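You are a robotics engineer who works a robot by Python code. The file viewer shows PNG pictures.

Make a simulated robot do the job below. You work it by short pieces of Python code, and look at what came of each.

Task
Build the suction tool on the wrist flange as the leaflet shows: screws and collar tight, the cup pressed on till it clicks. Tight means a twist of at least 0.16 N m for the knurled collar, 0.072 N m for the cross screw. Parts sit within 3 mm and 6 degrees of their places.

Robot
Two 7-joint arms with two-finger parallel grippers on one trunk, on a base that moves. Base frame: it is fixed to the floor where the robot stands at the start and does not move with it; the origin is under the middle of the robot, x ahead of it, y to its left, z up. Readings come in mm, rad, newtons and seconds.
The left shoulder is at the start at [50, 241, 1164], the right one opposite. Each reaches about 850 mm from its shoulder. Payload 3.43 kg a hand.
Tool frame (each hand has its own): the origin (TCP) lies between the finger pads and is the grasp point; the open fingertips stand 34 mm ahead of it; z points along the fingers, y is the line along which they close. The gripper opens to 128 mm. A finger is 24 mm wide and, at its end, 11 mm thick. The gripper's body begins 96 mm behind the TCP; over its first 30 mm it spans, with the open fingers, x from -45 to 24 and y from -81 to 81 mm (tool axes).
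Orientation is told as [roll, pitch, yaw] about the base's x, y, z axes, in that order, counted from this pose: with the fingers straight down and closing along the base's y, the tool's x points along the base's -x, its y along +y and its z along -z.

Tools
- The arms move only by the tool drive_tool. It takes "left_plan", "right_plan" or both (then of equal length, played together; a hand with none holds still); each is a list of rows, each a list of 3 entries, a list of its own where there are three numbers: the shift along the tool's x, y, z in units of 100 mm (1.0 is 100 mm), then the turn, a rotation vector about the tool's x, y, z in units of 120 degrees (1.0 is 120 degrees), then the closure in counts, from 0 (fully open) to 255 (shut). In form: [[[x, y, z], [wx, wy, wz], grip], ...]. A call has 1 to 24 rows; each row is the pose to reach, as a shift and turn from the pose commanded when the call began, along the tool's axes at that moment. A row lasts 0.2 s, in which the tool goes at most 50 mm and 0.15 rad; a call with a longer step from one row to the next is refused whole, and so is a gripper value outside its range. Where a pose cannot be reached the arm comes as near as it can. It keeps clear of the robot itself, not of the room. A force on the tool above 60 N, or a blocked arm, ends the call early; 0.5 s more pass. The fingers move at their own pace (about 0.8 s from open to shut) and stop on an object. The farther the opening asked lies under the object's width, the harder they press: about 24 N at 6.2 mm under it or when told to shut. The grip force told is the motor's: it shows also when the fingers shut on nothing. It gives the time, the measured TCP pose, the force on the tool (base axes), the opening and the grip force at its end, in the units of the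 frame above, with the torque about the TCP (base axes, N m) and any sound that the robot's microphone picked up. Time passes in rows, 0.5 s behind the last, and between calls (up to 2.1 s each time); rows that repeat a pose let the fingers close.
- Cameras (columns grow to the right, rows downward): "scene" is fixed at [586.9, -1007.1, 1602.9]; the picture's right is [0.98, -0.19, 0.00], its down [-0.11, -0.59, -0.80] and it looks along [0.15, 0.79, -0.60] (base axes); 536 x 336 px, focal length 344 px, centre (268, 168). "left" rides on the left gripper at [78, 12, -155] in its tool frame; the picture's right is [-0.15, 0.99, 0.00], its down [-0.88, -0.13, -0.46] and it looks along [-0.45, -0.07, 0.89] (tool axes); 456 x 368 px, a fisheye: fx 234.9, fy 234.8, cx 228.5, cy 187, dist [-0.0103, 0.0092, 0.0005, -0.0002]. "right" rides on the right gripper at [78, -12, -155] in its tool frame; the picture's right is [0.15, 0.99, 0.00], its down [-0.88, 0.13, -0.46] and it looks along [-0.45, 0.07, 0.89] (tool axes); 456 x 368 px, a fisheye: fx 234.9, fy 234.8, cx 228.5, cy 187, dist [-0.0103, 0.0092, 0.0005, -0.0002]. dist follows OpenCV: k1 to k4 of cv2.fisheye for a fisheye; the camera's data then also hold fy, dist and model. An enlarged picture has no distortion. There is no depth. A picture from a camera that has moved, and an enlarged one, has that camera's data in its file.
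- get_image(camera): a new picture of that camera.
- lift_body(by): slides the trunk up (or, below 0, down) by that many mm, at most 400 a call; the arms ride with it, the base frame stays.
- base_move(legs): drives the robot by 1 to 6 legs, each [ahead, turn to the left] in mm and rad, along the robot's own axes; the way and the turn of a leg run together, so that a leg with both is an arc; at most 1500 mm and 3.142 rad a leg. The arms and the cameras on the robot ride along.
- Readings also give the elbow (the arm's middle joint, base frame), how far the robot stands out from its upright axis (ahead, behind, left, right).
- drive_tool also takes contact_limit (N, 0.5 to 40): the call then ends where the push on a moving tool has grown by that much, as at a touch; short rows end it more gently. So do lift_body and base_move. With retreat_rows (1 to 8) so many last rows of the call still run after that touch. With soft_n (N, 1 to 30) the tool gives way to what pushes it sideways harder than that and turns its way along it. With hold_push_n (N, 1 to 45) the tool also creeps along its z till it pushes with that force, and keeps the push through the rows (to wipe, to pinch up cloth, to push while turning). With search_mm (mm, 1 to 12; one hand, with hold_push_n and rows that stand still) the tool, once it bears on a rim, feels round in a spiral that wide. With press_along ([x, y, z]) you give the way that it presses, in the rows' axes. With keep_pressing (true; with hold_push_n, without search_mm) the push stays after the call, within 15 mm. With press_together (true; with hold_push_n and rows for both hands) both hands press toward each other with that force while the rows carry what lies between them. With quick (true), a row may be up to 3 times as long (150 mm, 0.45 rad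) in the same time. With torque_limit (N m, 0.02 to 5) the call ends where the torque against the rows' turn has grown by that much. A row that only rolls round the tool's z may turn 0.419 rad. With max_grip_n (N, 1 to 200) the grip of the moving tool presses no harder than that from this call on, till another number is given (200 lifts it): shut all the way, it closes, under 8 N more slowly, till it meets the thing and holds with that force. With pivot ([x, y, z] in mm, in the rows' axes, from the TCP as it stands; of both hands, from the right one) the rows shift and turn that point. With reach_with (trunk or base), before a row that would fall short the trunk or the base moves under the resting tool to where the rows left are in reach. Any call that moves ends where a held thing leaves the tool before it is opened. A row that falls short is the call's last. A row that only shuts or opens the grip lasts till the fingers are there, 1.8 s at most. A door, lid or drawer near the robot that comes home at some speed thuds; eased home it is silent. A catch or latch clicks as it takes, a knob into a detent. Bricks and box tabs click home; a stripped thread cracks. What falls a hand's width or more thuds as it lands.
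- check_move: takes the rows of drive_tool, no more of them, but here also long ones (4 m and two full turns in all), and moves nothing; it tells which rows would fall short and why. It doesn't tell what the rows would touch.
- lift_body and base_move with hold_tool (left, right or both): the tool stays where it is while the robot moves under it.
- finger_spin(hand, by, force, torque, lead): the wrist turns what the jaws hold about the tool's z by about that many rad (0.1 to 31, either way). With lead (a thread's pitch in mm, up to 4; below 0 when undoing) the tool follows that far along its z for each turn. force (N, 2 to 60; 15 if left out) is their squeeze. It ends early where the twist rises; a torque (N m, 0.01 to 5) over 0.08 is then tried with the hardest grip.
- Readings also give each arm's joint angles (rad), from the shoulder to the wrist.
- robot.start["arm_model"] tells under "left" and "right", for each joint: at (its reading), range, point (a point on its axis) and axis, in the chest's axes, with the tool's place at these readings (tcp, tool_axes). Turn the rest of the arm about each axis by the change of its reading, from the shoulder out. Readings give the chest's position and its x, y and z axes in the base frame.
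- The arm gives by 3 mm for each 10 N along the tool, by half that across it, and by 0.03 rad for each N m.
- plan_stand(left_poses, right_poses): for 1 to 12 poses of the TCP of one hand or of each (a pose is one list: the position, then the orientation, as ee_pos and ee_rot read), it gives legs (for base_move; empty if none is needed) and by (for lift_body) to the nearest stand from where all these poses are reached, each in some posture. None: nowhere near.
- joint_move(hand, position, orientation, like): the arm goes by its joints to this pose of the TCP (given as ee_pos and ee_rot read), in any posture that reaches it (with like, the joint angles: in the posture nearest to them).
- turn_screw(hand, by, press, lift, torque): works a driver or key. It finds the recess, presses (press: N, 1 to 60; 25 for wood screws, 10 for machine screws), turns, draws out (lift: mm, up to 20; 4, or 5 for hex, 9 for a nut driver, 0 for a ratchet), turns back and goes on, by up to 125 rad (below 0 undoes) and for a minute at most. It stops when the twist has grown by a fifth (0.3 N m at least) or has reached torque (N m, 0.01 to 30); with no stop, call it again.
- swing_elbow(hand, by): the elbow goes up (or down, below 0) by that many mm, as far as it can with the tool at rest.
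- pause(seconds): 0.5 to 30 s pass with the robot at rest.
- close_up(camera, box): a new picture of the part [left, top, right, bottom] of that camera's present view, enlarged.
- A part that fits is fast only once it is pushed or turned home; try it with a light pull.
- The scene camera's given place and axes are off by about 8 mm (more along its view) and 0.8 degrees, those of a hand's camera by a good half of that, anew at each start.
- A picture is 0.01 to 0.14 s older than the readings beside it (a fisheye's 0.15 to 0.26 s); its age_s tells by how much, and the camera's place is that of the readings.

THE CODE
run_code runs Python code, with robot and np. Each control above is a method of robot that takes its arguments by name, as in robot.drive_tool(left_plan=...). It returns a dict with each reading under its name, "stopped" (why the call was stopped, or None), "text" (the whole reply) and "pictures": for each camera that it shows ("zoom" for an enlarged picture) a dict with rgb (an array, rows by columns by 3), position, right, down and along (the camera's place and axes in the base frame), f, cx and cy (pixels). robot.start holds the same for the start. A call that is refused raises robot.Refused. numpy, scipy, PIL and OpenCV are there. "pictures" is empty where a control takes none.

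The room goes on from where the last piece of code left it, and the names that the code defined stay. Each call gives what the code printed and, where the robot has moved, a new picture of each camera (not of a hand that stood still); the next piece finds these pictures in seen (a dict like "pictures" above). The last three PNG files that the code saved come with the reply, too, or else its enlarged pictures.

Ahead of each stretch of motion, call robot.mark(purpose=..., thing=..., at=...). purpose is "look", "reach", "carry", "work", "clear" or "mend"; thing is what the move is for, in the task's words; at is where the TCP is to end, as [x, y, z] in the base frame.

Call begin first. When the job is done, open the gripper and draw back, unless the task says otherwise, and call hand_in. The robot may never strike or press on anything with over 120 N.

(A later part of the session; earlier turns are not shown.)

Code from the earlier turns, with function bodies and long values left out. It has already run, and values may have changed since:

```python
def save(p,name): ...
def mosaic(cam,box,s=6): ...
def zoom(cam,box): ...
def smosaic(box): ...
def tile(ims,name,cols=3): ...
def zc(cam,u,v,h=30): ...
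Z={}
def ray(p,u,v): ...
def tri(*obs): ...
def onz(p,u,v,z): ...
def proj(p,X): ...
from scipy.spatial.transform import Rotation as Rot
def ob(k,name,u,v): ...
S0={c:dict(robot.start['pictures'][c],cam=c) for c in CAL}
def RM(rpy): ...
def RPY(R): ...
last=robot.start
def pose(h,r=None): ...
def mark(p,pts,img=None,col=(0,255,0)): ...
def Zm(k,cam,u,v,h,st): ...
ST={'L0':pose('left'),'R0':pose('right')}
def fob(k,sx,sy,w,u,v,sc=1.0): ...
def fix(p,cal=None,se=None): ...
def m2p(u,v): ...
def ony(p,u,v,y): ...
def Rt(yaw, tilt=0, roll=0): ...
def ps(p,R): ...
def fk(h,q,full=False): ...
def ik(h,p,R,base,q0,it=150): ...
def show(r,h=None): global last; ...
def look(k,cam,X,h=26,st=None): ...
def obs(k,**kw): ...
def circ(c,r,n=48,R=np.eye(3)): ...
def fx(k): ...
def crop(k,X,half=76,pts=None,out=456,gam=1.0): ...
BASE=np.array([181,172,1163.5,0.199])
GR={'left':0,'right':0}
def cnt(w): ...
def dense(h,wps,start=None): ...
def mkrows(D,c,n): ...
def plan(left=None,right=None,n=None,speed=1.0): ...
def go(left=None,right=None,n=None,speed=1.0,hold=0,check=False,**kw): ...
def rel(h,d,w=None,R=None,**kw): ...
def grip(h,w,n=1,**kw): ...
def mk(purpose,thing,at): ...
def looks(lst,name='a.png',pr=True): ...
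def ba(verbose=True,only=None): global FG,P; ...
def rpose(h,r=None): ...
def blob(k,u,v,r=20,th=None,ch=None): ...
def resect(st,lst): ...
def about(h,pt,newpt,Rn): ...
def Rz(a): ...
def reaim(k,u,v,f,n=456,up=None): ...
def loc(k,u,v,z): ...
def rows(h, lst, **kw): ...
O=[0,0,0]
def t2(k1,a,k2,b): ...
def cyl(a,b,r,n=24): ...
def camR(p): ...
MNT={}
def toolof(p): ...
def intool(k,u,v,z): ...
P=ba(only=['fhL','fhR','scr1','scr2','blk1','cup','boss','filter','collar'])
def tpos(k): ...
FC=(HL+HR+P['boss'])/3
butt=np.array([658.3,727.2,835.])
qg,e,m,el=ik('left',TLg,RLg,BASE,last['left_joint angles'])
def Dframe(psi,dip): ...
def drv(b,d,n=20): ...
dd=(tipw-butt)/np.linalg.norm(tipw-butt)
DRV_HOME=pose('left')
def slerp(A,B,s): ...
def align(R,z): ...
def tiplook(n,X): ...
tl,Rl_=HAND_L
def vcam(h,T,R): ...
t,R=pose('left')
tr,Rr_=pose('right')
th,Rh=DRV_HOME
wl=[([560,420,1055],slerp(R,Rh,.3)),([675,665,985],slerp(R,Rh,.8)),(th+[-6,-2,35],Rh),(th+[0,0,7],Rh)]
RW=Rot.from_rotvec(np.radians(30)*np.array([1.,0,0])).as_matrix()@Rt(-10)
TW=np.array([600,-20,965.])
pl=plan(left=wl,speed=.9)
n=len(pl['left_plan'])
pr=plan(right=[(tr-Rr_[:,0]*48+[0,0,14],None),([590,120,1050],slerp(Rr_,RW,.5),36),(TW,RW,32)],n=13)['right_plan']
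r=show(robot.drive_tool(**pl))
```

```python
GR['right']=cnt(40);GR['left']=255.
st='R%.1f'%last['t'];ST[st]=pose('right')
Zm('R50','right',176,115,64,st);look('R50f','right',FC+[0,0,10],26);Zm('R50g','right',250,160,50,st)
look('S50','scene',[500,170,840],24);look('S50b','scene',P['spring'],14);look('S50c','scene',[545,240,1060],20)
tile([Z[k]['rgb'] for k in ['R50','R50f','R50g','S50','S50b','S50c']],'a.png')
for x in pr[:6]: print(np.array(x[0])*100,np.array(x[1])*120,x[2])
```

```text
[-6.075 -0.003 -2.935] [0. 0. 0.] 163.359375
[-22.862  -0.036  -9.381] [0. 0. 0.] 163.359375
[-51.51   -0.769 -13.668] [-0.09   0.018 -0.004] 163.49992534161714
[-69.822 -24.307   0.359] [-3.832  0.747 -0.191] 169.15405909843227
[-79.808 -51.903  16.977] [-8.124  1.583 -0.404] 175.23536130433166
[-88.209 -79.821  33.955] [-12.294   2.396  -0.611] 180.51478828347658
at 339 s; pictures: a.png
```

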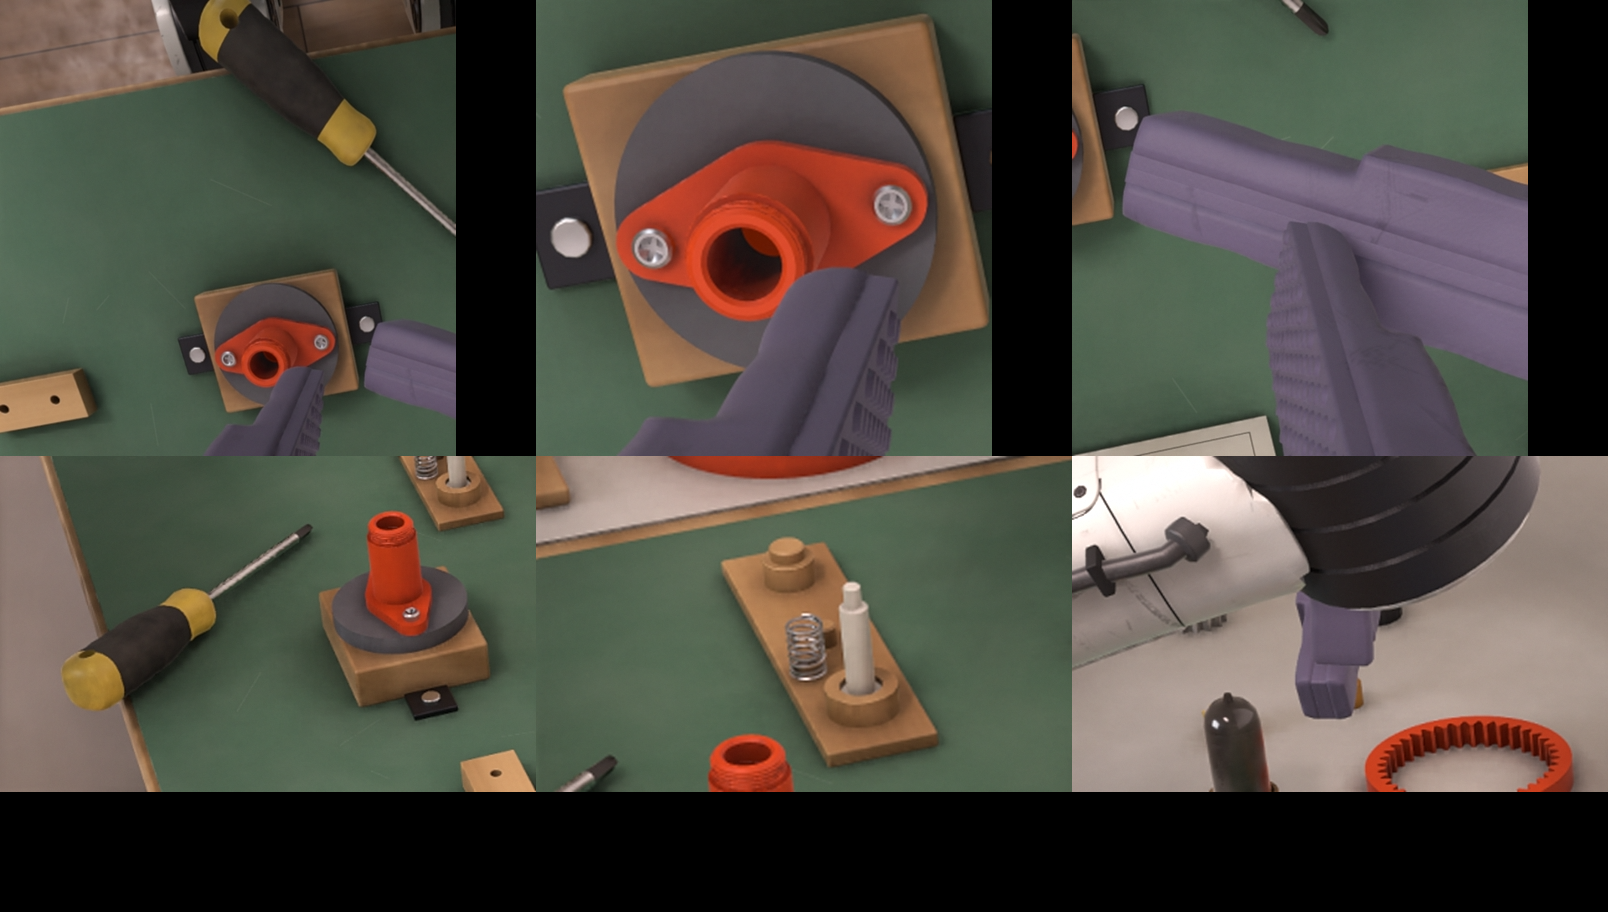

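```python
Zm('R51','right',190,75,70,st);look('S51','scene',[500,170,840],24)
print(np.abs(Z['S51']['rgb'].astype(float)-Z['S50']['rgb']).mean())
cap=onz(fx('S51'),96,677-456,835);tp=onz(fx('S51'),311,527-456,826);print(cap,tp,np.linalg.norm(tp-cap))
print(tri((fx('S51'),311,527-456),(fx('R50g'),1327-1072,33)),tri((fx('S51'),211,599-456),(fx('R50'),366,153)))
d3=(tp-cap)/np.linalg.norm(tp-cap);b3=tp-208*d3
g=robot.get_image(camera='left')
tile([crop('R51',(228,228),228,drv(b3,d3)),crop('S51',(200,168),168,drv(b3,d3)),g['pictures']['left']['rgb']],'a.png')
```

```text
0.8610555851693912
[407.8 150.9 835. ] [522.6 296.6 826. ] 185.71087744125276
(array([522. , 298.5, 824.8]), [0.5, 0.5]) (array([464.1, 216.5, 834.7]), [3.0, 3.0])
at 339 s; pictures: a.png
```

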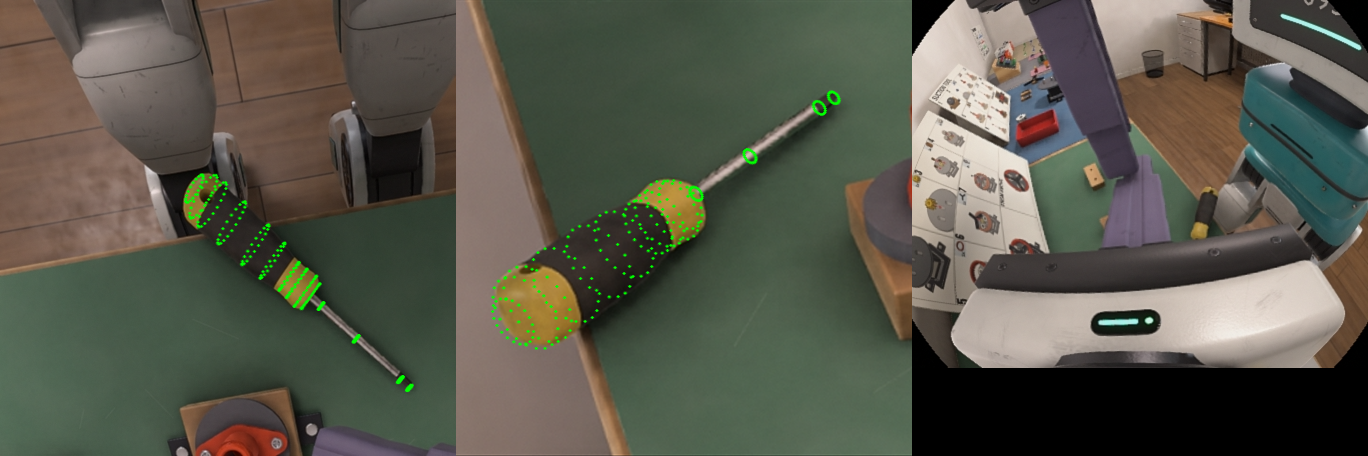

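```python
tr,Rr_=pose('right')
mk('mend','hands apart after the bump',TW)
r=go(right=[(tr+[0,0,35],None),(tr+[8,-70,40],None),([590,60,1050],slerp(Rr_,RW,.6),36),(TW,RW,32)],speed=.8)
assert not r['stopped']
Y3=np.degrees(np.arctan2(d3[1],d3[0]));G3=b3+62*d3;R3=Rt(Y3,9);T3=G3-R3[:,2]*23;print(G3,T3,T3+R3@[12,0,34])
print(ik('left',T3,R3,BASE,[1.4,.2,-1.5,1.8,1.6,-1.5,2.3]))
t,R=pose('left')
wl=[(T3-R3[:,2]*110+[15,15,0],slerp(R,R3,.8),48),(T3-R3[:,2]*45,R3,48)]
go(left=wl,check=True);go(left=wl+[(T3,R3)],check=True)
```

```text
t: 342.2
right_ee_pos: [596.9, -23.2, 965.7]
right_ee_rot: [0.518, 0.078, -0.166]
right_ft_force: [-0.5, -0.4, -0.1]
right_ft_torque: [0.0, 0.0, -0.04]
right_gripper_width: 31.3
right_grasp_force: 0.1
right_joint angles: [1.429, 1.51, -1.41, 2.143, -1.21, 1.201, -2.187]
right_elbow: [377.1, -351.1, 1163.1]
right joints allow a turn about the tool's z of: [5.061, -0.698]
chest position: [180.2, 171.2, 1165.5]
stops so far: 1, the hardest at 63 N
[432.348 182.055 833.076] [430.121 179.229 855.792] [426.078 174.097 820.334]
(array([ 1.404, -0.064, -1.725,  2.023,  1.307, -1.665,  2.81 ]), np.float64(0.00017791694296258044), np.float64(0.19210891554694864), array([ 487.65 ,  439.266, 1109.684]))
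13 rows left hand would fall short: row 11, 12, 13 (row 11: the arm would meet the robot's body; short by 7.0 mm and 0.035 rad; another posture of the arm reaches the last pose; with reach_with the robot looks for a place from which the rows are in reach)
14 rows left hand would fall short: row 11, 12, 13, 14 (row 11: the arm would meet the robot's body; short by 13.0 mm and 0.07 rad; the last pose is in reach with the trunk moved by -50.0 mm; with reach_with the robot looks for a place from which the rows are in reach)
at 342 s; pictures: scene, right
```

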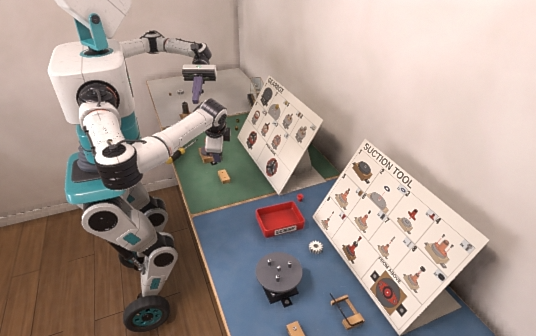

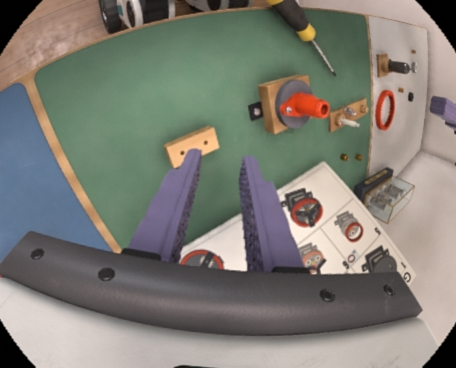

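```python
for tilt,s in [(3,62),(0,62),(5,70),(12,95)]:
    G3=b3+s*d3;R3=Rt(Y3,tilt);T3=G3-R3[:,2]*23
    wl=[(T3-R3[:,2]*110+[15,15,0],slerp(R,R3,.8),48),(T3-R3[:,2]*45,R3,48)]
    print(tilt,s);go(left=wl+[(T3,R3)],check=True)
    Rp_=Rt(13,tilt+4);Gp=butt+s*dd-[13,6,0];print(ik('left',Gp-Rp_[:,2]*23,Rp_,BASE,qg)[:3])
```

```text
3 62
14 rows every row is in reach
(array([ 1.459,  0.704, -1.636,  0.706,  1.617, -1.294,  0.029]), np.float64(0.005063835638930654), np.float64(0.6709769777323157))
0 62
13 rows every row is in reach
(array([ 1.458,  0.615, -1.635,  0.537,  1.638, -1.356, -0.052]), np.float64(0.010186064373003713), np.float64(0.5023990879688057))
5 70
14 rows every row is in reach
(array([ 1.454,  0.709, -1.631,  0.714,  1.611, -1.258,  0.034]), np.float64(0.0390492113236936), np.float64(0.6794595084537501))
12 95
15 rows every row is in reach
(array([ 1.434,  0.735, -1.618,  0.764,  1.584, -1.123,  0.062]), np.float64(0.045231453448081466), np.float64(0.7293166400657654))
at 342 s; pictures: scene
```

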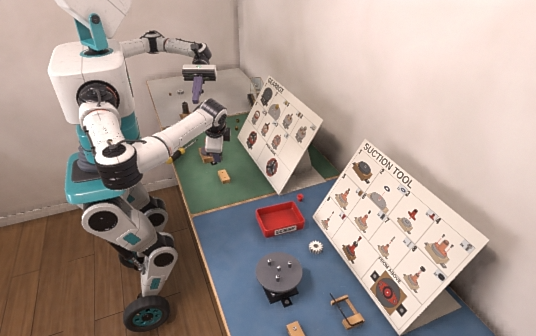

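```python
G3=b3+63*d3;R3=Rt(Y3,3.5);T3=G3-R3[:,2]*23
mk('mend','fallen screwdriver',T3)
r=go(left=[(T3-R3[:,2]*110+[15,15,0],slerp(R,R3,.8),50),(T3-R3[:,2]*38,R3,50)],hold=2,speed=.9)
look('L52','left',G3,80)
save({'rgb':crop('L52',(228,228),228,drv(b3,d3))},'a.png')
```

```text
t: 345.3
left_ee_pos: [432.3, 180.1, 894.0]
left_ee_rot: [0.0, -0.06, 0.908]
left_ft_force: [-0.7, -0.8, -0.8]
left_mean force: [-0.6, -0.62, -0.65]
left_ft_torque: [0.02, -0.01, 0.0]
left_gripper_width: 50.3
left_grasp_force: 0.1
left_joint angles: [1.963, -0.101, -1.939, 2.059, 1.731, -1.098, 2.759]
left_elbow: [474.5, 426.8, 1278.5]
left joints allow a turn about the tool's z of: [5.76, -0.175]
chest position: [180.6, 172.4, 1166.8]
stops so far: 1, the hardest at 63 N
at 345 s; pictures: scene, left, a.png
```

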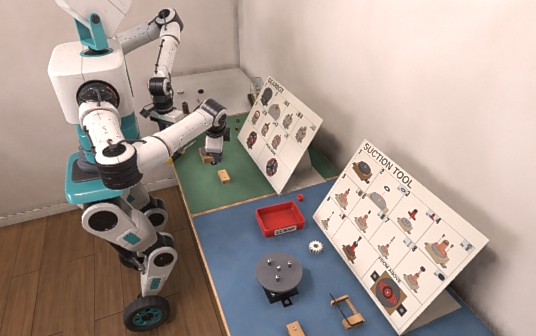

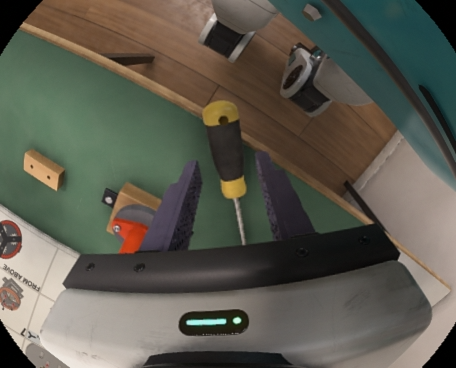

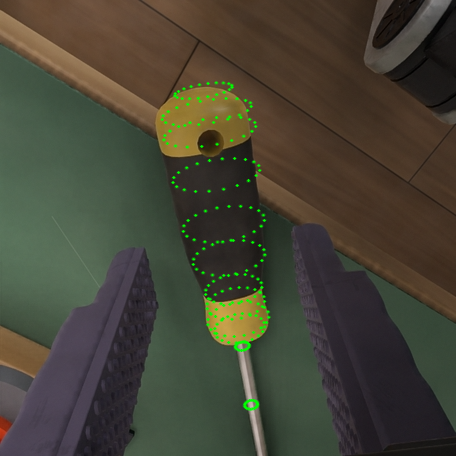

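```python
r=go(left=[(T3-R3[:,1]*1.0,R3)],n=5,hold=1)
assert not r['stopped']
r=grip('left',0,n=3)
assert 25<r['left_gripper_width']<35
t,R=pose('left');Rp_=Rt(12.5,7);Gp=butt+63*dd-[11,6,0];Tp=Gp-Rp_[:,2]*23
mk('carry','screwdriver back to its place',Tp)
r=go(left=[(t+[2,3,40],None),([460,250,960],Rt(47,4)),([545,490,990],Rt(30,5)),([650,715,935],Rt(15,7)),(Tp+[0,0,9],Rp_)],speed=.85)
assert not r['stopped']
r=go(left=[(Tp+[0,0,-4],Rp_)],n=6,contact_limit=3)
Zm('L53','left',228,160,80,'L53');ST['L53']=pose('left');look('S53','scene',butt+80*dd,20)
tile([Z[k]['rgb'] for k in ['L53','S53']],'a.png')
```

```text
t: 346.6
left_ee_pos: [432.2, 180.9, 855.4]
left_ee_rot: [0.0, -0.062, 0.901]
left_ft_force: [0.2, -0.6, 0.7]
left_ft_torque: [-0.04, 0.0, 0.0]
left_gripper_width: 50.3
left_grasp_force: 0.1
left_joint angles: [1.892, -0.145, -2.028, 2.037, 1.634, -1.044, 2.796]
left_elbow: [481.6, 413.2, 1253.7]
left joints allow a turn about the tool's z of: [5.76, -0.175]
chest position: [180.6, 172.3, 1166.8]
stops so far: 1, the hardest at 63 N
t: 348.0
left_ee_pos: [432.2, 181.0, 855.4]
left_ee_rot: [0.002, -0.062, 0.901]
left_ft_force: [0.5, -0.2, 0.2]
left_mean force: [-0.01, 0.06, 0.07]
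left_ft_torque: [-0.01, 0.02, -0.02]
left_gripper_width: 32.3
left_grasp_force: 23.7
left_joint angles: [1.892, -0.143, -2.028, 2.037, 1.632, -1.044, 2.794]
left_elbow: [481.6, 413.2, 1253.7]
left joints allow a turn about the tool's z of: [5.76, -0.175]
chest position: [180.6, 172.3, 1166.8]
stops so far: 1, the hardest at 63 N
t: 352.8
left_ee_pos: [704.8, 734.3, 862.5]
left_ee_rot: [-0.001, -0.12, 0.222]
left_ft_force: [0.2, 0.4, -1.4]
left_ft_torque: [0.01, 0.03, -0.02]
left_gripper_width: 32.3
left_grasp_force: 23.8
left_joint angles: [1.588, 0.668, -1.986, 0.681, 1.902, -1.211, -0.009]
left_elbow: [393.6, 642.5, 1162.6]
left joints allow a turn about the tool's z of: [2.967, -2.967]
chest position: [182.0, 172.3, 1165.4]
stops so far: 1, the hardest at 63 N
t: 354.5
left_ee_pos: [705.1, 733.3, 856.3]
left_ee_rot: [-0.003, -0.127, 0.216]
left_ft_force: [0.4, 1.2, -0.1]
left_ft_torque: [0.0, 0.08, 0.01]
left_gripper_width: 32.3
left_grasp_force: 24.4
left_joint angles: [1.573, 0.675, -1.977, 0.689, 1.897, -1.19, -0.014]
left_elbow: [396.1, 643.7, 1156.1]
left joints allow a turn about the tool's z of: [2.967, -3.142]
chest position: [182.0, 172.2, 1165.3]
stops so far: 1, the hardest at 63 N
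stopped in row 6 (left hand): the force on the tool changed by as much as was asked; the commanded pose now lies on the row's line, as far along as the tool got
at 354 s; pictures: scene, left, a.png
```

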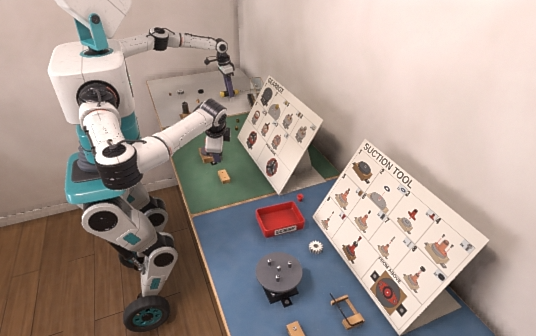

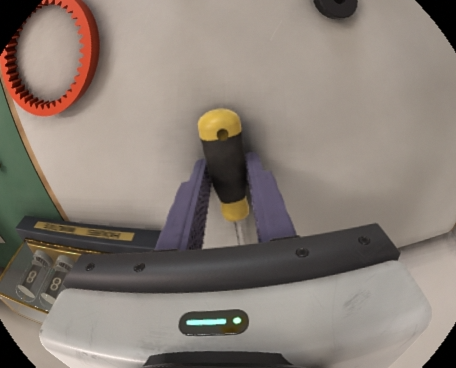

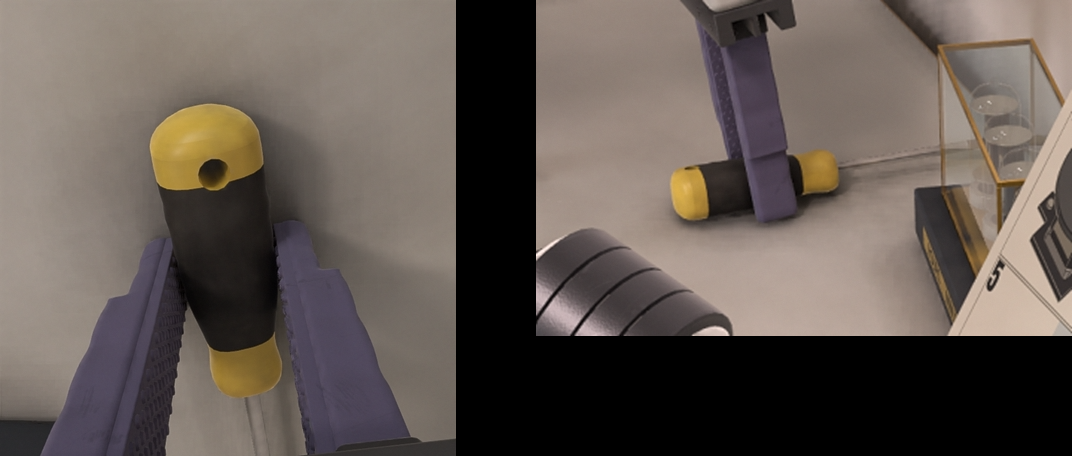

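```python
t,R=pose('left')
mk('clear','screwdriver back in its place',t+[0,0,40])
r=grip('left',40,n=3)
F=P['filter'];tg=np.r_[F[:2],F[2]+34+12]
mk('reach','brown filter',tg-[0,0,18])
r=go(left=[(t-R[:,2]*38,None),([600,755,925],Rt(8,2),30),(tg+[25,-4,28],Rt(0),26),(tg,Rt(0),26)],hold=2)
look('L54','left',F,36);look('S54','scene',butt+80*dd,20);look('S54f','scene',F+[0,0,5],8)
tile([Z[k]['rgb'] for k in ['L54','S54','S54f']],'a.png')
```

```text
t: 355.4
left_ee_pos: [705.1, 733.3, 856.3]
left_ee_rot: [-0.003, -0.127, 0.216]
left_ft_force: [0.2, 0.1, -0.3]
left_mean force: [-0.11, -0.09, 0.18]
left_ft_torque: [0.0, 0.02, -0.01]
left_gripper_width: 39.7
left_grasp_force: 0.0
left_joint angles: [1.573, 0.675, -1.977, 0.689, 1.897, -1.19, -0.014]
left_elbow: [396.1, 643.7, 1156.1]
left joints allow a turn about the tool's z of: [2.967, -3.142]
chest position: [181.9, 172.2, 1165.3]
stops so far: 1, the hardest at 63 N
t: 358.1
left_ee_pos: [388.9, 799.9, 876.4]
left_ee_rot: [0.003, -0.003, 0.003]
left_ft_force: [0.6, -0.8, -0.9]
left_mean force: [-0.06, -0.01, -0.22]
left_ft_torque: [0.04, 0.01, 0.02]
left_gripper_width: 26.6
left_grasp_force: 0.1
left_joint angles: [1.96, 1.712, -2.077, 1.682, 1.503, -1.454, -0.209]
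left_elbow: [101.0, 715.9, 1144.4]
left joints allow a turn about the tool's z of: [2.793, -3.142]
chest position: [182.0, 172.2, 1164.9]
stops so far: 1, the hardest at 63 N
at 358 s; pictures: scene, left, a.png
```

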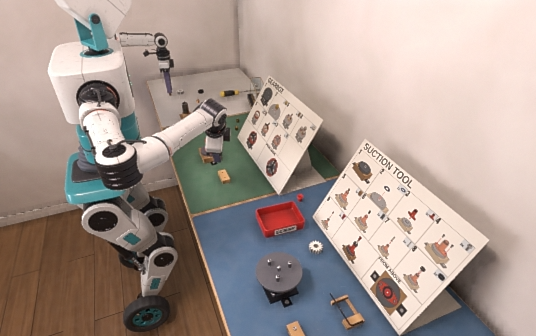

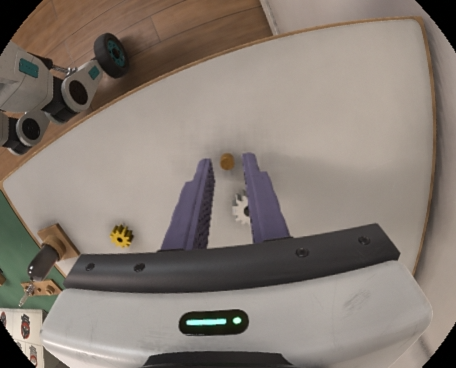

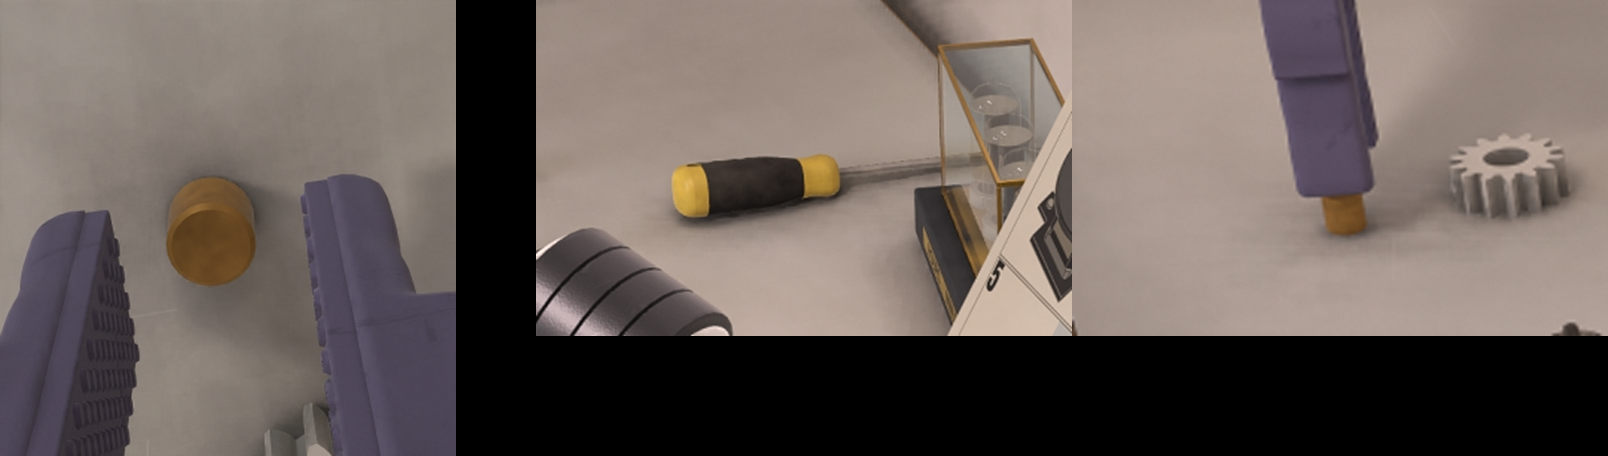

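```python
ims=[]
for zt_ in [830,832,834]:
    c=loc('L54',211.5,246.5,zt_);rad=np.linalg.norm(loc('L54',167,243,zt_-1)-loc('L54',255.5,243,zt_-1))/2;print(c,rad)
    ims.append(crop('L54',(211,232),70,[cyl(c-[0,0,.8],np.r_[c[:2],820.7],rad)]))
ims.append(crop('S_fil',(107,186),25));tile(ims,'a.png')
p=fx('S_fil');print(proj(p,[F,F+[0,0,-10],F+[10,0,0]]))
```

```text
[389.1 797.4 830. ] 6.816524040887704
[388.3 797.5 832. ] 6.767015590347091
[387.5 797.6 834. ] 6.668020695828735
[[106.271 175.546]
 [109.638 194.144]
 [126.749 173.978]]
at 358 s; pictures: a.png
```

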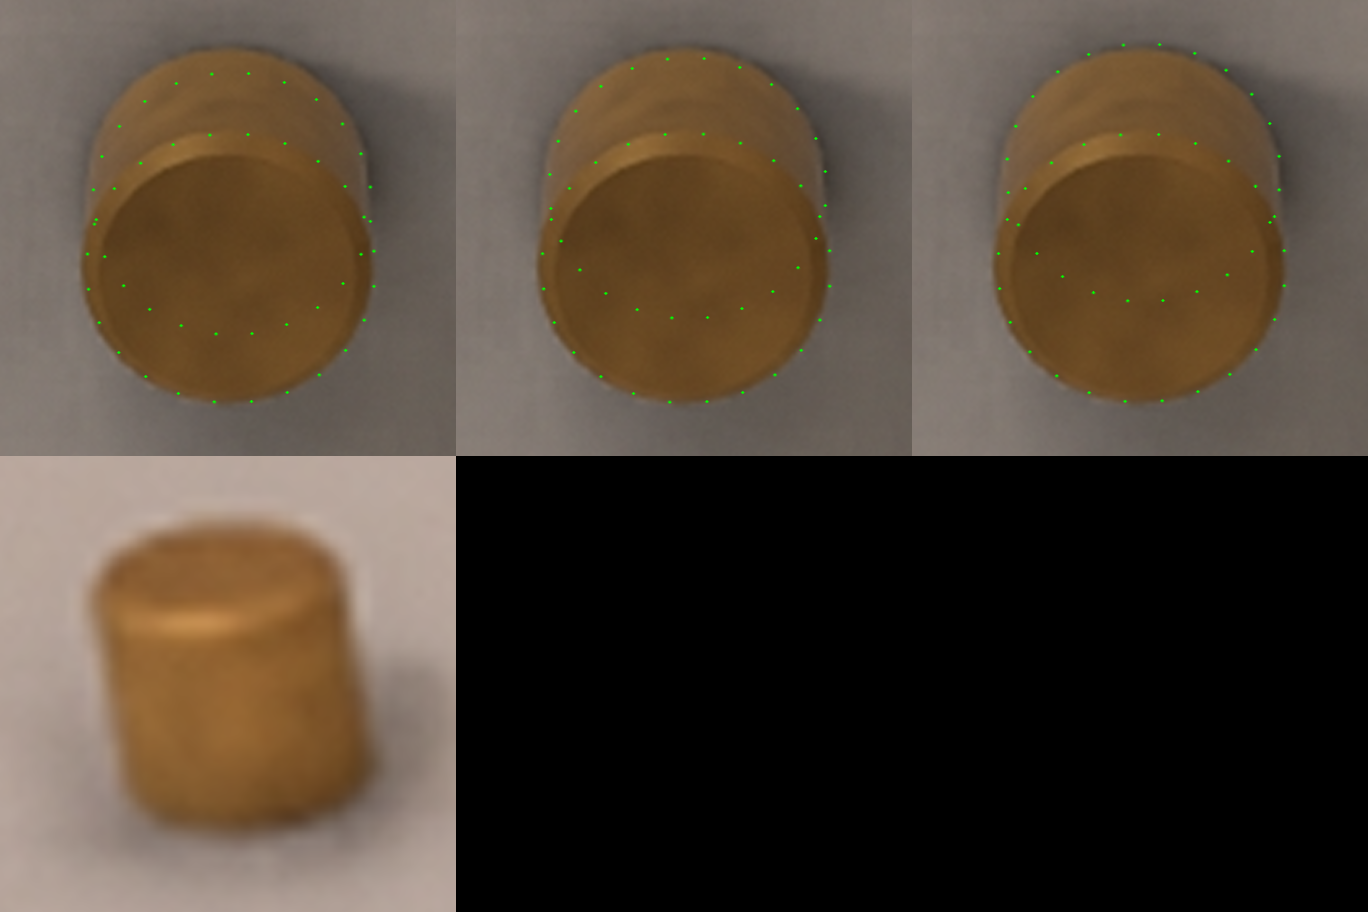

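```python
e=intool('L54',211.3,246.5,44.4);print(e)
t,R=pose('left');tg=t+R@[e[0],e[1],0];tg[2]=859.6
r=go(left=[(tg,None,24)],n=4,hold=2)
r=grip('left',0,n=3,max_grip_n=12)
assert 11<r['left_gripper_width']<15
look('L55','left',F,30)
t,R=pose('left');RF=Rz(-90)@R;TOP=np.r_[FC[:2],902.7]
tg=TOP+[0,0,34+8+6]
mk('carry','brown filter',tg-[0,0,12])
r=go(left=[(t+[0,-3,35],None),([440,640,985],Rz(-22)@R),([535,330,995],Rz(-70)@R),(tg+[-3,18,14],RF),(tg,RF)],hold=2,speed=.9)
def two(n,X,hl=30,hr=20):
    look('L%d'%n,'left',X,hl);look('R%d'%n,'right',X,hr);tile([Z[c+str(n)]['rgb'] for c in 'LR'],'a.png')
two(56,TOP+[0,0,5]);save(Z['L55'],'b.png')
```

```text
[-0.01 -0.91 44.4 ]
t: 359.4
left_ee_pos: [388.1, 798.5, 857.8]
left_ee_rot: [0.003, -0.003, 0.003]
left_ft_force: [0.0, 0.3, 0.0]
left_mean force: [-0.25, -0.44, -0.22]
left_ft_torque: [-0.01, 0.0, 0.02]
left_gripper_width: 23.4
left_grasp_force: 0.1
left_joint angles: [1.929, 1.7, -2.107, 1.672, 1.504, -1.393, -0.208]
left_elbow: [104.0, 715.1, 1147.0]
left joints allow a turn about the tool's z of: [2.793, -3.142]
chest position: [181.9, 172.2, 1164.9]
stops so far: 1, the hardest at 63 N
t: 361.0
left_ee_pos: [388.1, 798.5, 857.9]
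left_ee_rot: [0.003, -0.003, 0.005]
left_ft_force: [0.4, 0.0, -0.3]
left_mean force: [-0.3, 0.38, 0.03]
left_ft_torque: [0.0, -0.01, 0.01]
left_gripper_width: 12.6
left_grasp_force: 11.6
left_joint angles: [1.929, 1.702, -2.107, 1.672, 1.504, -1.393, -0.208]
left_elbow: [104.0, 715.1, 1147.0]
left joints allow a turn about the tool's z of: [2.793, -3.142]
chest position: [181.9, 172.2, 1164.9]
stops so far: 1, the hardest at 63 N
t: 365.8
left_ee_pos: [568.0, 164.7, 950.4]
left_ee_rot: [-0.001, -0.005, -1.571]
left_ft_force: [-0.1, -0.4, 0.3]
left_mean force: [-0.06, -0.8, -0.54]
left_ft_torque: [0.01, -0.01, 0.0]
left_gripper_width: 12.6
left_grasp_force: 11.7
left_joint angles: [1.815, -0.024, -1.756, 1.567, 1.82, -1.381, -0.225]
left_elbow: [482.1, 450.8, 1239.5]
left joints allow a turn about the tool's z of: [2.793, -3.491]
chest position: [181.9, 172.2, 1165.4]
stops so far: 1, the hardest at 63 N
at 366 s; pictures: scene, left, a.png, b.png
```

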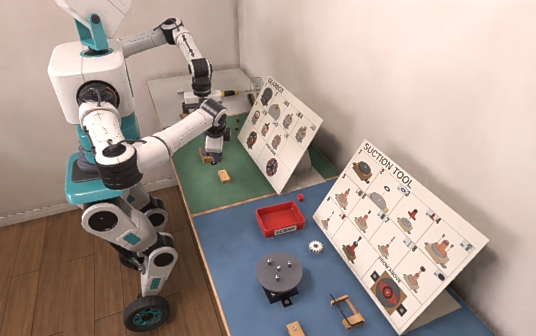

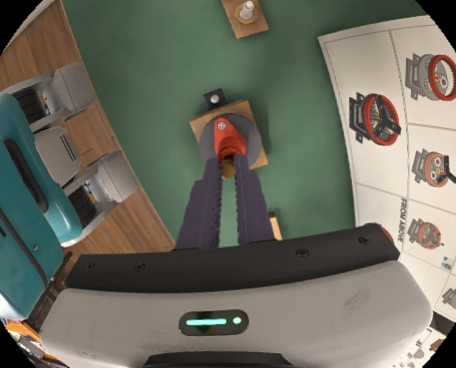

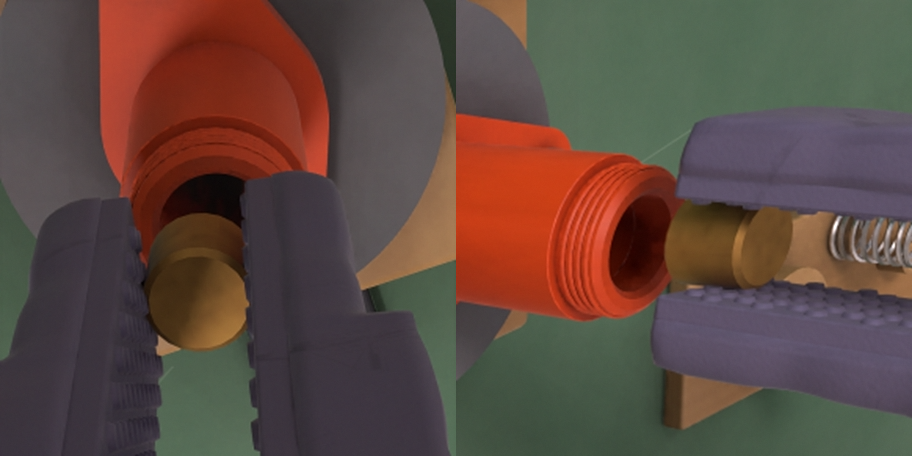

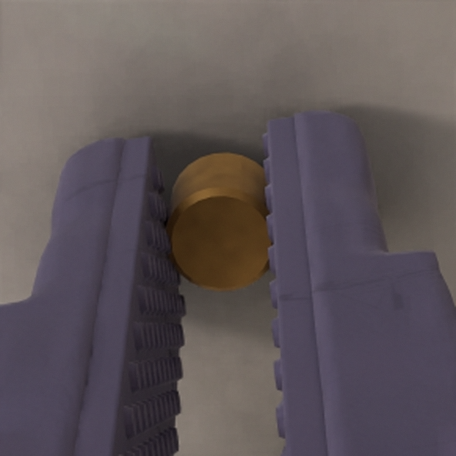

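```python
ft=t2('L56',(197,302),'R56',(767,247));bo=t2('L56',(214,229),'R56',(640.5,243));print(bo-ft)
def ov(k,X,uv,pts,half,out=680):
    # overlay with this picture's own offset taken out
    p=fx(k);o,d=ray(p,uv[0]%456,uv[1]%456);Y=o+d*((X-o)@d)
    return crop(k,Y,half,[q+(Y-X) for q in pts],out)
m=[cyl(ft-[0,0,.8],ft-[0,0,12.6],6.7),circ(bo,7.5,24),circ(bo,10.6,24)]
tile([ov('L56',bo,(214,229),m,140),ov('R56',bo,(640.5,243),m,160)],'a.png')
```

```text
[567.1 164.6 926.2] [1.4, 1.4]
[568.9 164.9 903.8] [1.1, 1.1]
[  1.8   0.3 -22.4]
at 366 s; pictures: a.png
```

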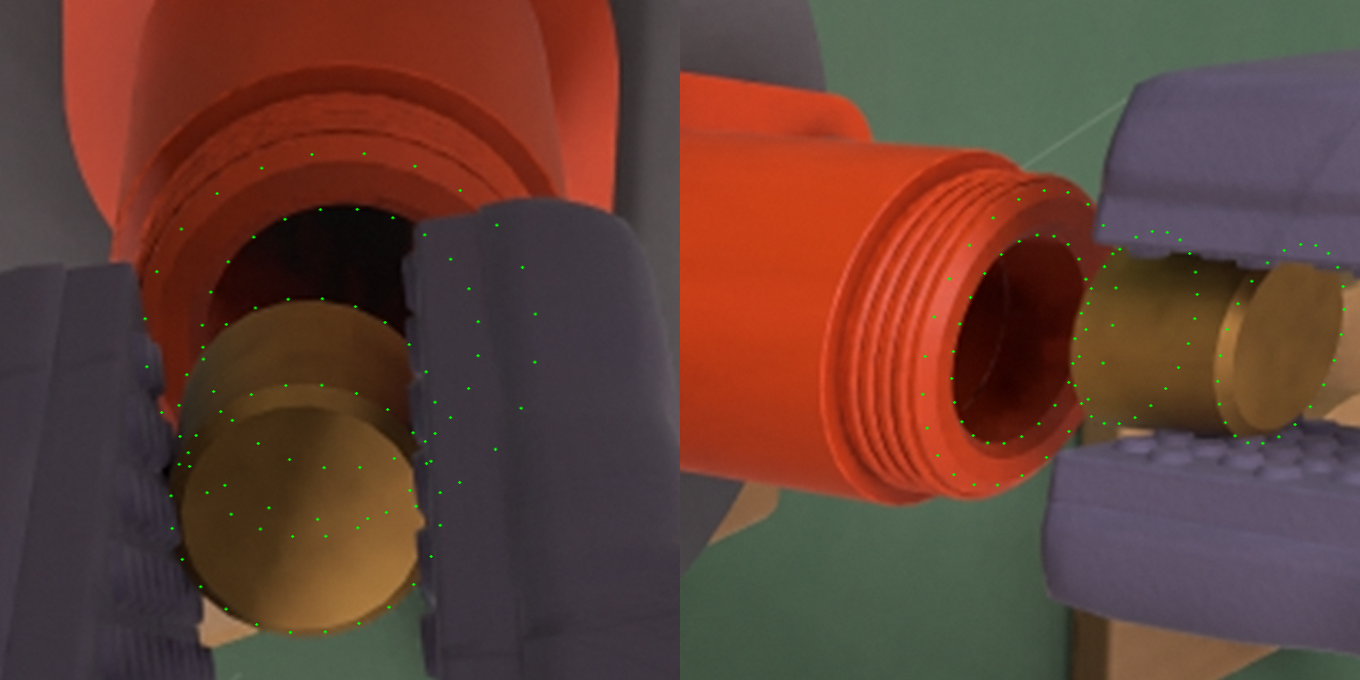

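```python
t,R=pose('left');d=np.array([1.7,0.3,0])
r=go(left=[(t+d+[0,0,-4],None),(t+d+[0,0,-14.5],None)],n=8,contact_limit=2.5)
two(57,TOP+[0,0,3])
```

```text
t: 368.0
left_ee_pos: [569.5, 165.0, 938.3]
left_ee_rot: [-0.001, -0.005, -1.571]
left_ft_force: [0.8, -0.2, 0.1]
left_ft_torque: [0.0, 0.0, -0.01]
left_gripper_width: 12.6
left_grasp_force: 11.5
left_joint angles: [1.791, -0.03, -1.772, 1.559, 1.799, -1.367, -0.227]
left_elbow: [481.0, 451.9, 1229.4]
left joints allow a turn about the tool's z of: [2.793, -3.491]
chest position: [181.9, 172.2, 1165.4]
stops so far: 1, the hardest at 63 N
stopped in row 8 (left hand): the force on the tool changed by as much as was asked; the commanded pose now lies on the row's line, as far along as the tool got
at 368 s; pictures: scene, left, a.png
```

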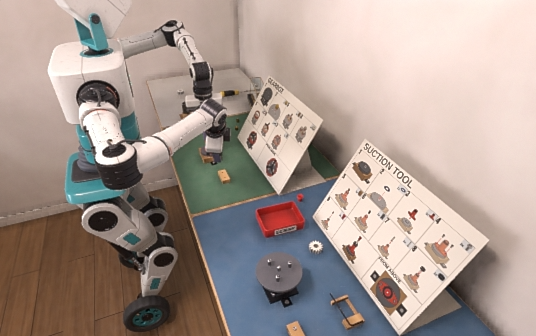

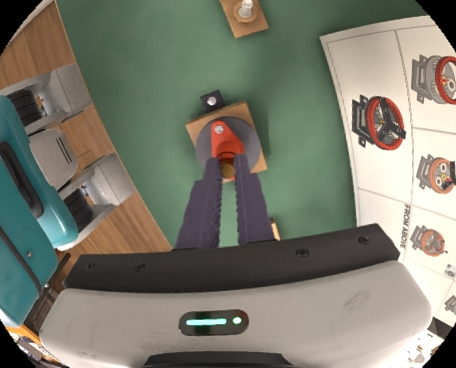

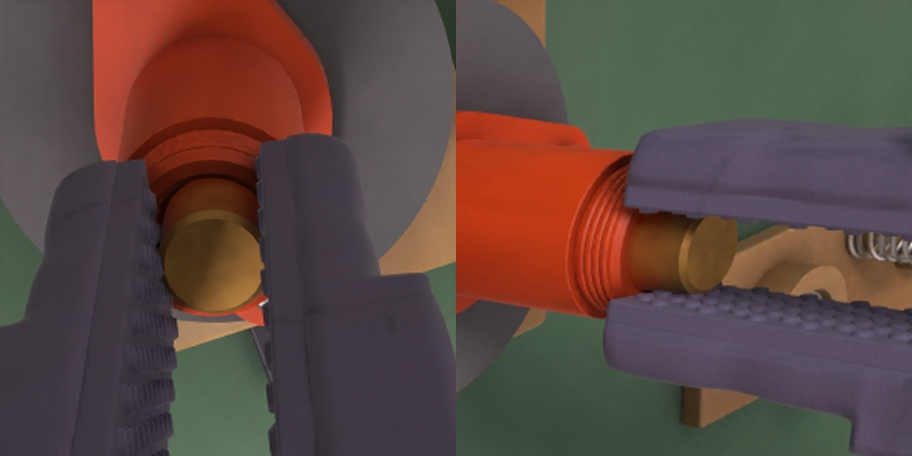

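```python
t,R=pose('left');BORE=t.copy()
mk('clear','brown filter',t+[0,0,12])
r=grip('left',21,n=3)
two(58,TOP+[0,0,0]);a=[Z['L58']['rgb'],Z['R58']['rgb']]
Sp=P['spring'];tg=Sp+[0,0,34+8];RF=Rt(-90)
mk('reach','spring',tg-[0,0,16])
r=go(left=[(t+[0,0,12],None),([577,280,942],None),(tg+[-2,0,30],RF),(tg,RF,22)],hold=2,speed=.75)
two(59,Sp-[0,0,8],30,12);tile([Z['L59']['rgb'],Z['R59']['rgb']]+a,'a.png',2)
```

```text
t: 369.1
left_ee_pos: [569.5, 165.0, 938.3]
left_ee_rot: [-0.001, -0.005, -1.571]
left_ft_force: [0.3, -0.3, -0.3]
left_mean force: [0.11, 0.03, 0.17]
left_ft_torque: [0.01, -0.01, -0.01]
left_gripper_width: 20.6
left_grasp_force: 0.0
left_joint angles: [1.791, -0.03, -1.772, 1.559, 1.799, -1.367, -0.225]
left_elbow: [481.0, 451.9, 1229.4]
left joints allow a turn about the tool's z of: [2.793, -3.491]
chest position: [181.9, 172.2, 1165.4]
stops so far: 1, the hardest at 63 N
t: 371.6
left_ee_pos: [592.8, 346.2, 886.8]
left_ee_rot: [0.004, 0.0, -1.571]
left_ft_force: [0.2, -0.8, 0.2]
left_mean force: [0.12, 0.18, -0.16]
left_ft_torque: [0.0, -0.01, -0.02]
left_gripper_width: 20.6
left_grasp_force: 0.0
left_joint angles: [1.723, 0.457, -1.899, 1.766, 1.656, -1.29, -0.496]
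left_elbow: [435.9, 589.5, 1202.8]
left joints allow a turn about the tool's z of: [2.443, -3.491]
chest position: [181.6, 171.6, 1167.9]
stops so far: 1, the hardest at 63 N
at 372 s; pictures: scene, left, a.png
```

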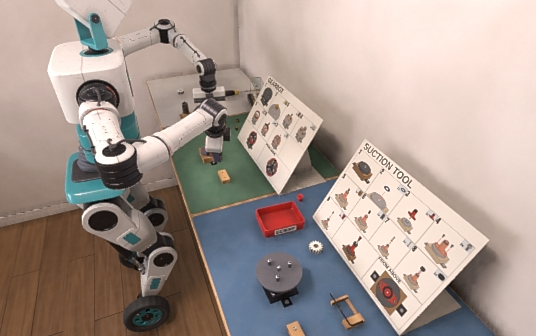

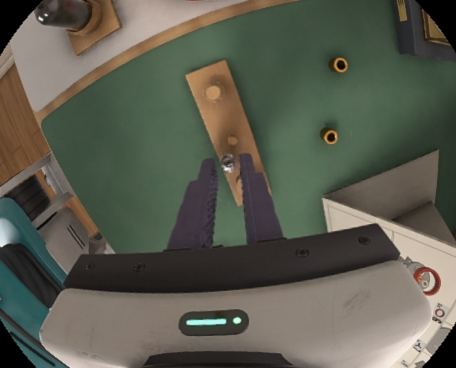

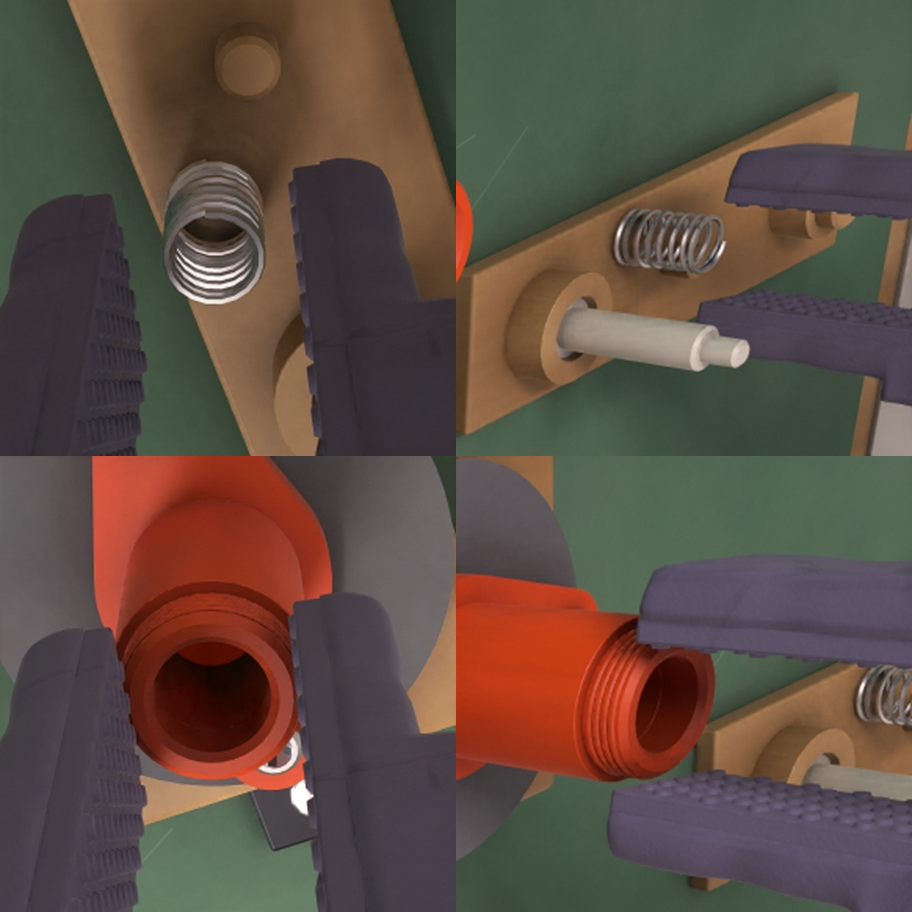

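```python
sp=t2('L59',(214,256),'R59',(706,246));sb=t2('L59',(215.5,204),'R59',(633,236))
t,R=pose('left');e=intool('L59',214,256,t[2]-sp[2]);print(e)
r=rows('left',[([e[0],e[1],z],O,21) for z in (4,10,14,15.5,15.5,15.5)])
r=grip('left',0,n=3,max_grip_n=8)
two(60,Sp-[0,0,8],30,12)
```

```text
[592.5 345.6 845.1] [1.5, 1.5]
[592.3 345.8 826.4] [1.1, 1.1]
[-1.24 -0.33 41.7 ]
t: 372.9
left_ee_pos: [591.6, 345.4, 871.4]
left_ee_rot: [0.004, 0.0, -1.571]
left_ft_force: [0.2, 0.3, 0.4]
left_mean force: [-0.19, -0.05, -0.06]
left_ft_torque: [-0.03, 0.01, -0.02]
left_gripper_width: 20.6
left_grasp_force: 0.1
left_joint angles: [1.693, 0.449, -1.911, 1.758, 1.628, -1.269, -0.489]
left_elbow: [437.0, 589.5, 1195.6]
left joints allow a turn about the tool's z of: [2.443, -3.491]
chest position: [181.6, 171.5, 1167.9]
stops so far: 1, the hardest at 63 N
t: 374.7
left_ee_pos: [591.6, 345.3, 871.5]
left_ee_rot: [0.004, 0.0, -1.571]
left_ft_force: [0.3, -0.4, -0.1]
left_mean force: [0.15, 0.17, 0.07]
left_ft_torque: [-0.01, -0.02, 0.01]
left_gripper_width: 12.0
left_grasp_force: 8.0
left_joint angles: [1.693, 0.449, -1.911, 1.758, 1.628, -1.269, -0.489]
left_elbow: [437.0, 589.5, 1195.6]
left joints allow a turn about the tool's z of: [2.443, -3.491]
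chest position: [181.6, 171.5, 1167.9]
stops so far: 1, the hardest at 63 N
at 375 s; pictures: scene, left, a.png
```

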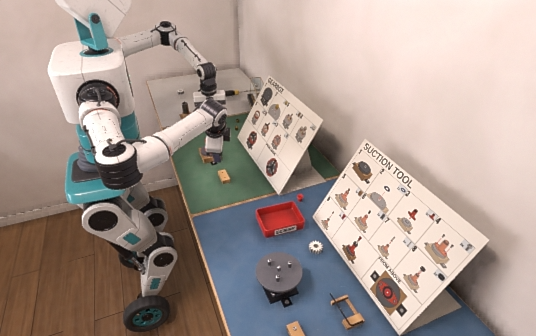

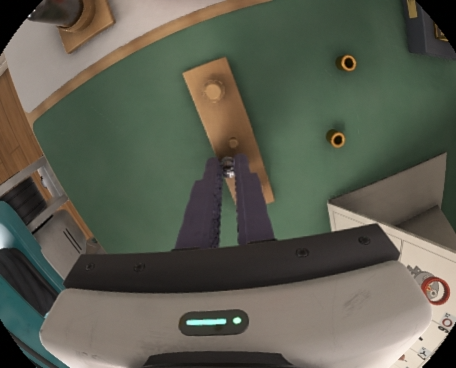

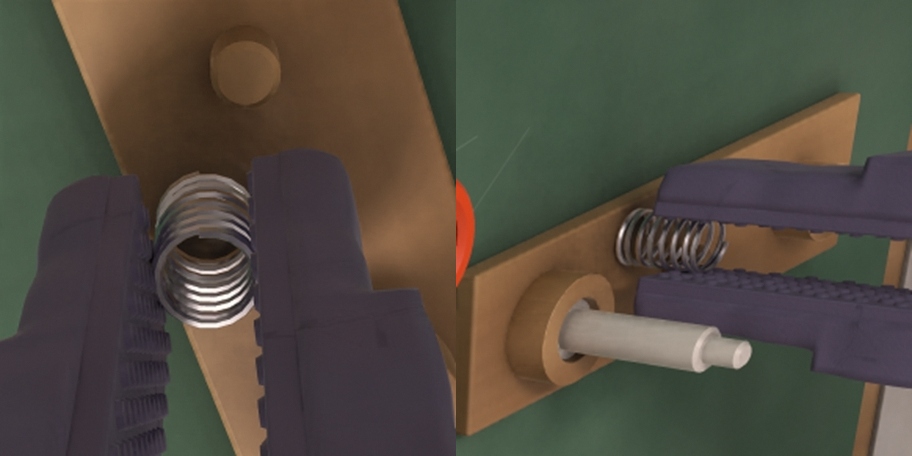

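```python
t,R=pose('left');tg=BORE+[0,0,19]
mk('carry','spring',BORE)
r=go(left=[(t+[-1,1,30],None),(t+[-5,-8,68],None),([577,250,968],None),(tg+[0,12,7],RF),(tg,RF)],hold=2,speed=.65)
two(61,TOP+[0,0,8])
```

```text
t: 377.6
left_ee_pos: [571.1, 162.2, 957.6]
left_ee_rot: [0.004, 0.0, -1.571]
left_ft_force: [-0.1, -0.8, -0.3]
left_mean force: [-0.02, -0.39, 0.08]
left_ft_torque: [0.03, 0.0, -0.02]
left_gripper_width: 12.0
left_grasp_force: 8.3
left_joint angles: [1.826, -0.033, -1.751, 1.548, 1.833, -1.395, -0.234]
left_elbow: [482.7, 445.5, 1239.2]
left joints allow a turn about the tool's z of: [2.793, -3.491]
chest position: [179.9, 170.9, 1166.1]
stops so far: 1, the hardest at 63 N
at 378 s; pictures: scene, left, a.png
```

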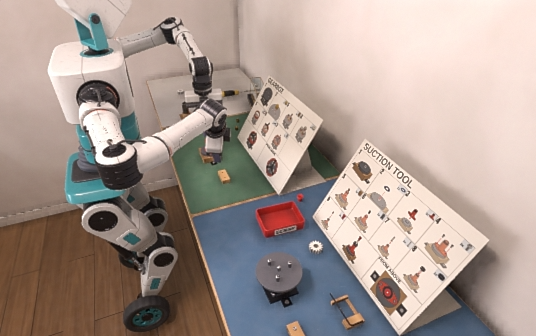

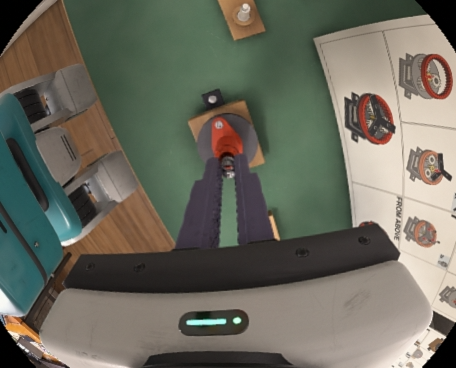

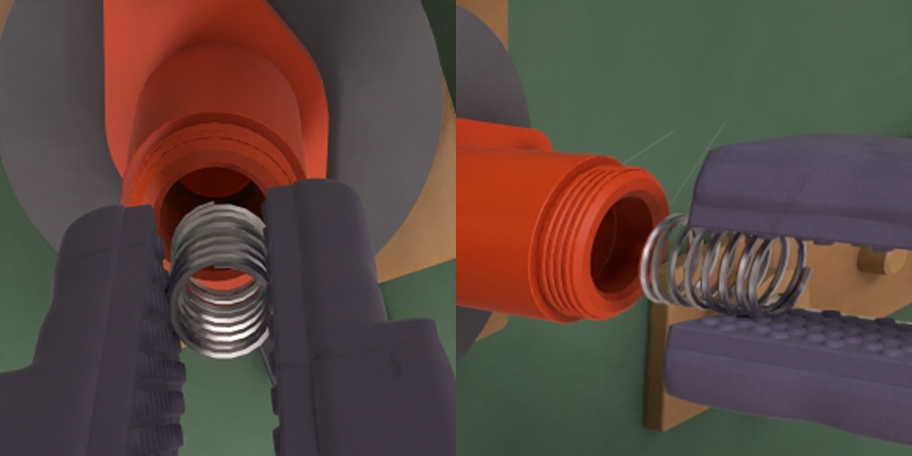

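```python
st_=t2('L61',(222,310),'R61',(783,273));sb=t2('L61',(222,250.5),'R61',(670,259));bo=t2('L61',(214,220),'R61',(621,245));print(bo-sb)
m=[cyl(st_,sb,6.1),circ(bo,7.5,24),circ(bo,10.6,24)]
tile([ov('L61',bo,(214,220),m,150),ov('R61',bo,(621,245),m,200)],'a.png')
```

```text
[569.9 164.1 932.5] [1.2, 1.2]
[569.8 164.2 913.3] [1.2, 1.2]
[568.8 165.  903.5] [1.2, 1.2]
[-1.   0.8 -9.8]
at 378 s; pictures: a.png
```

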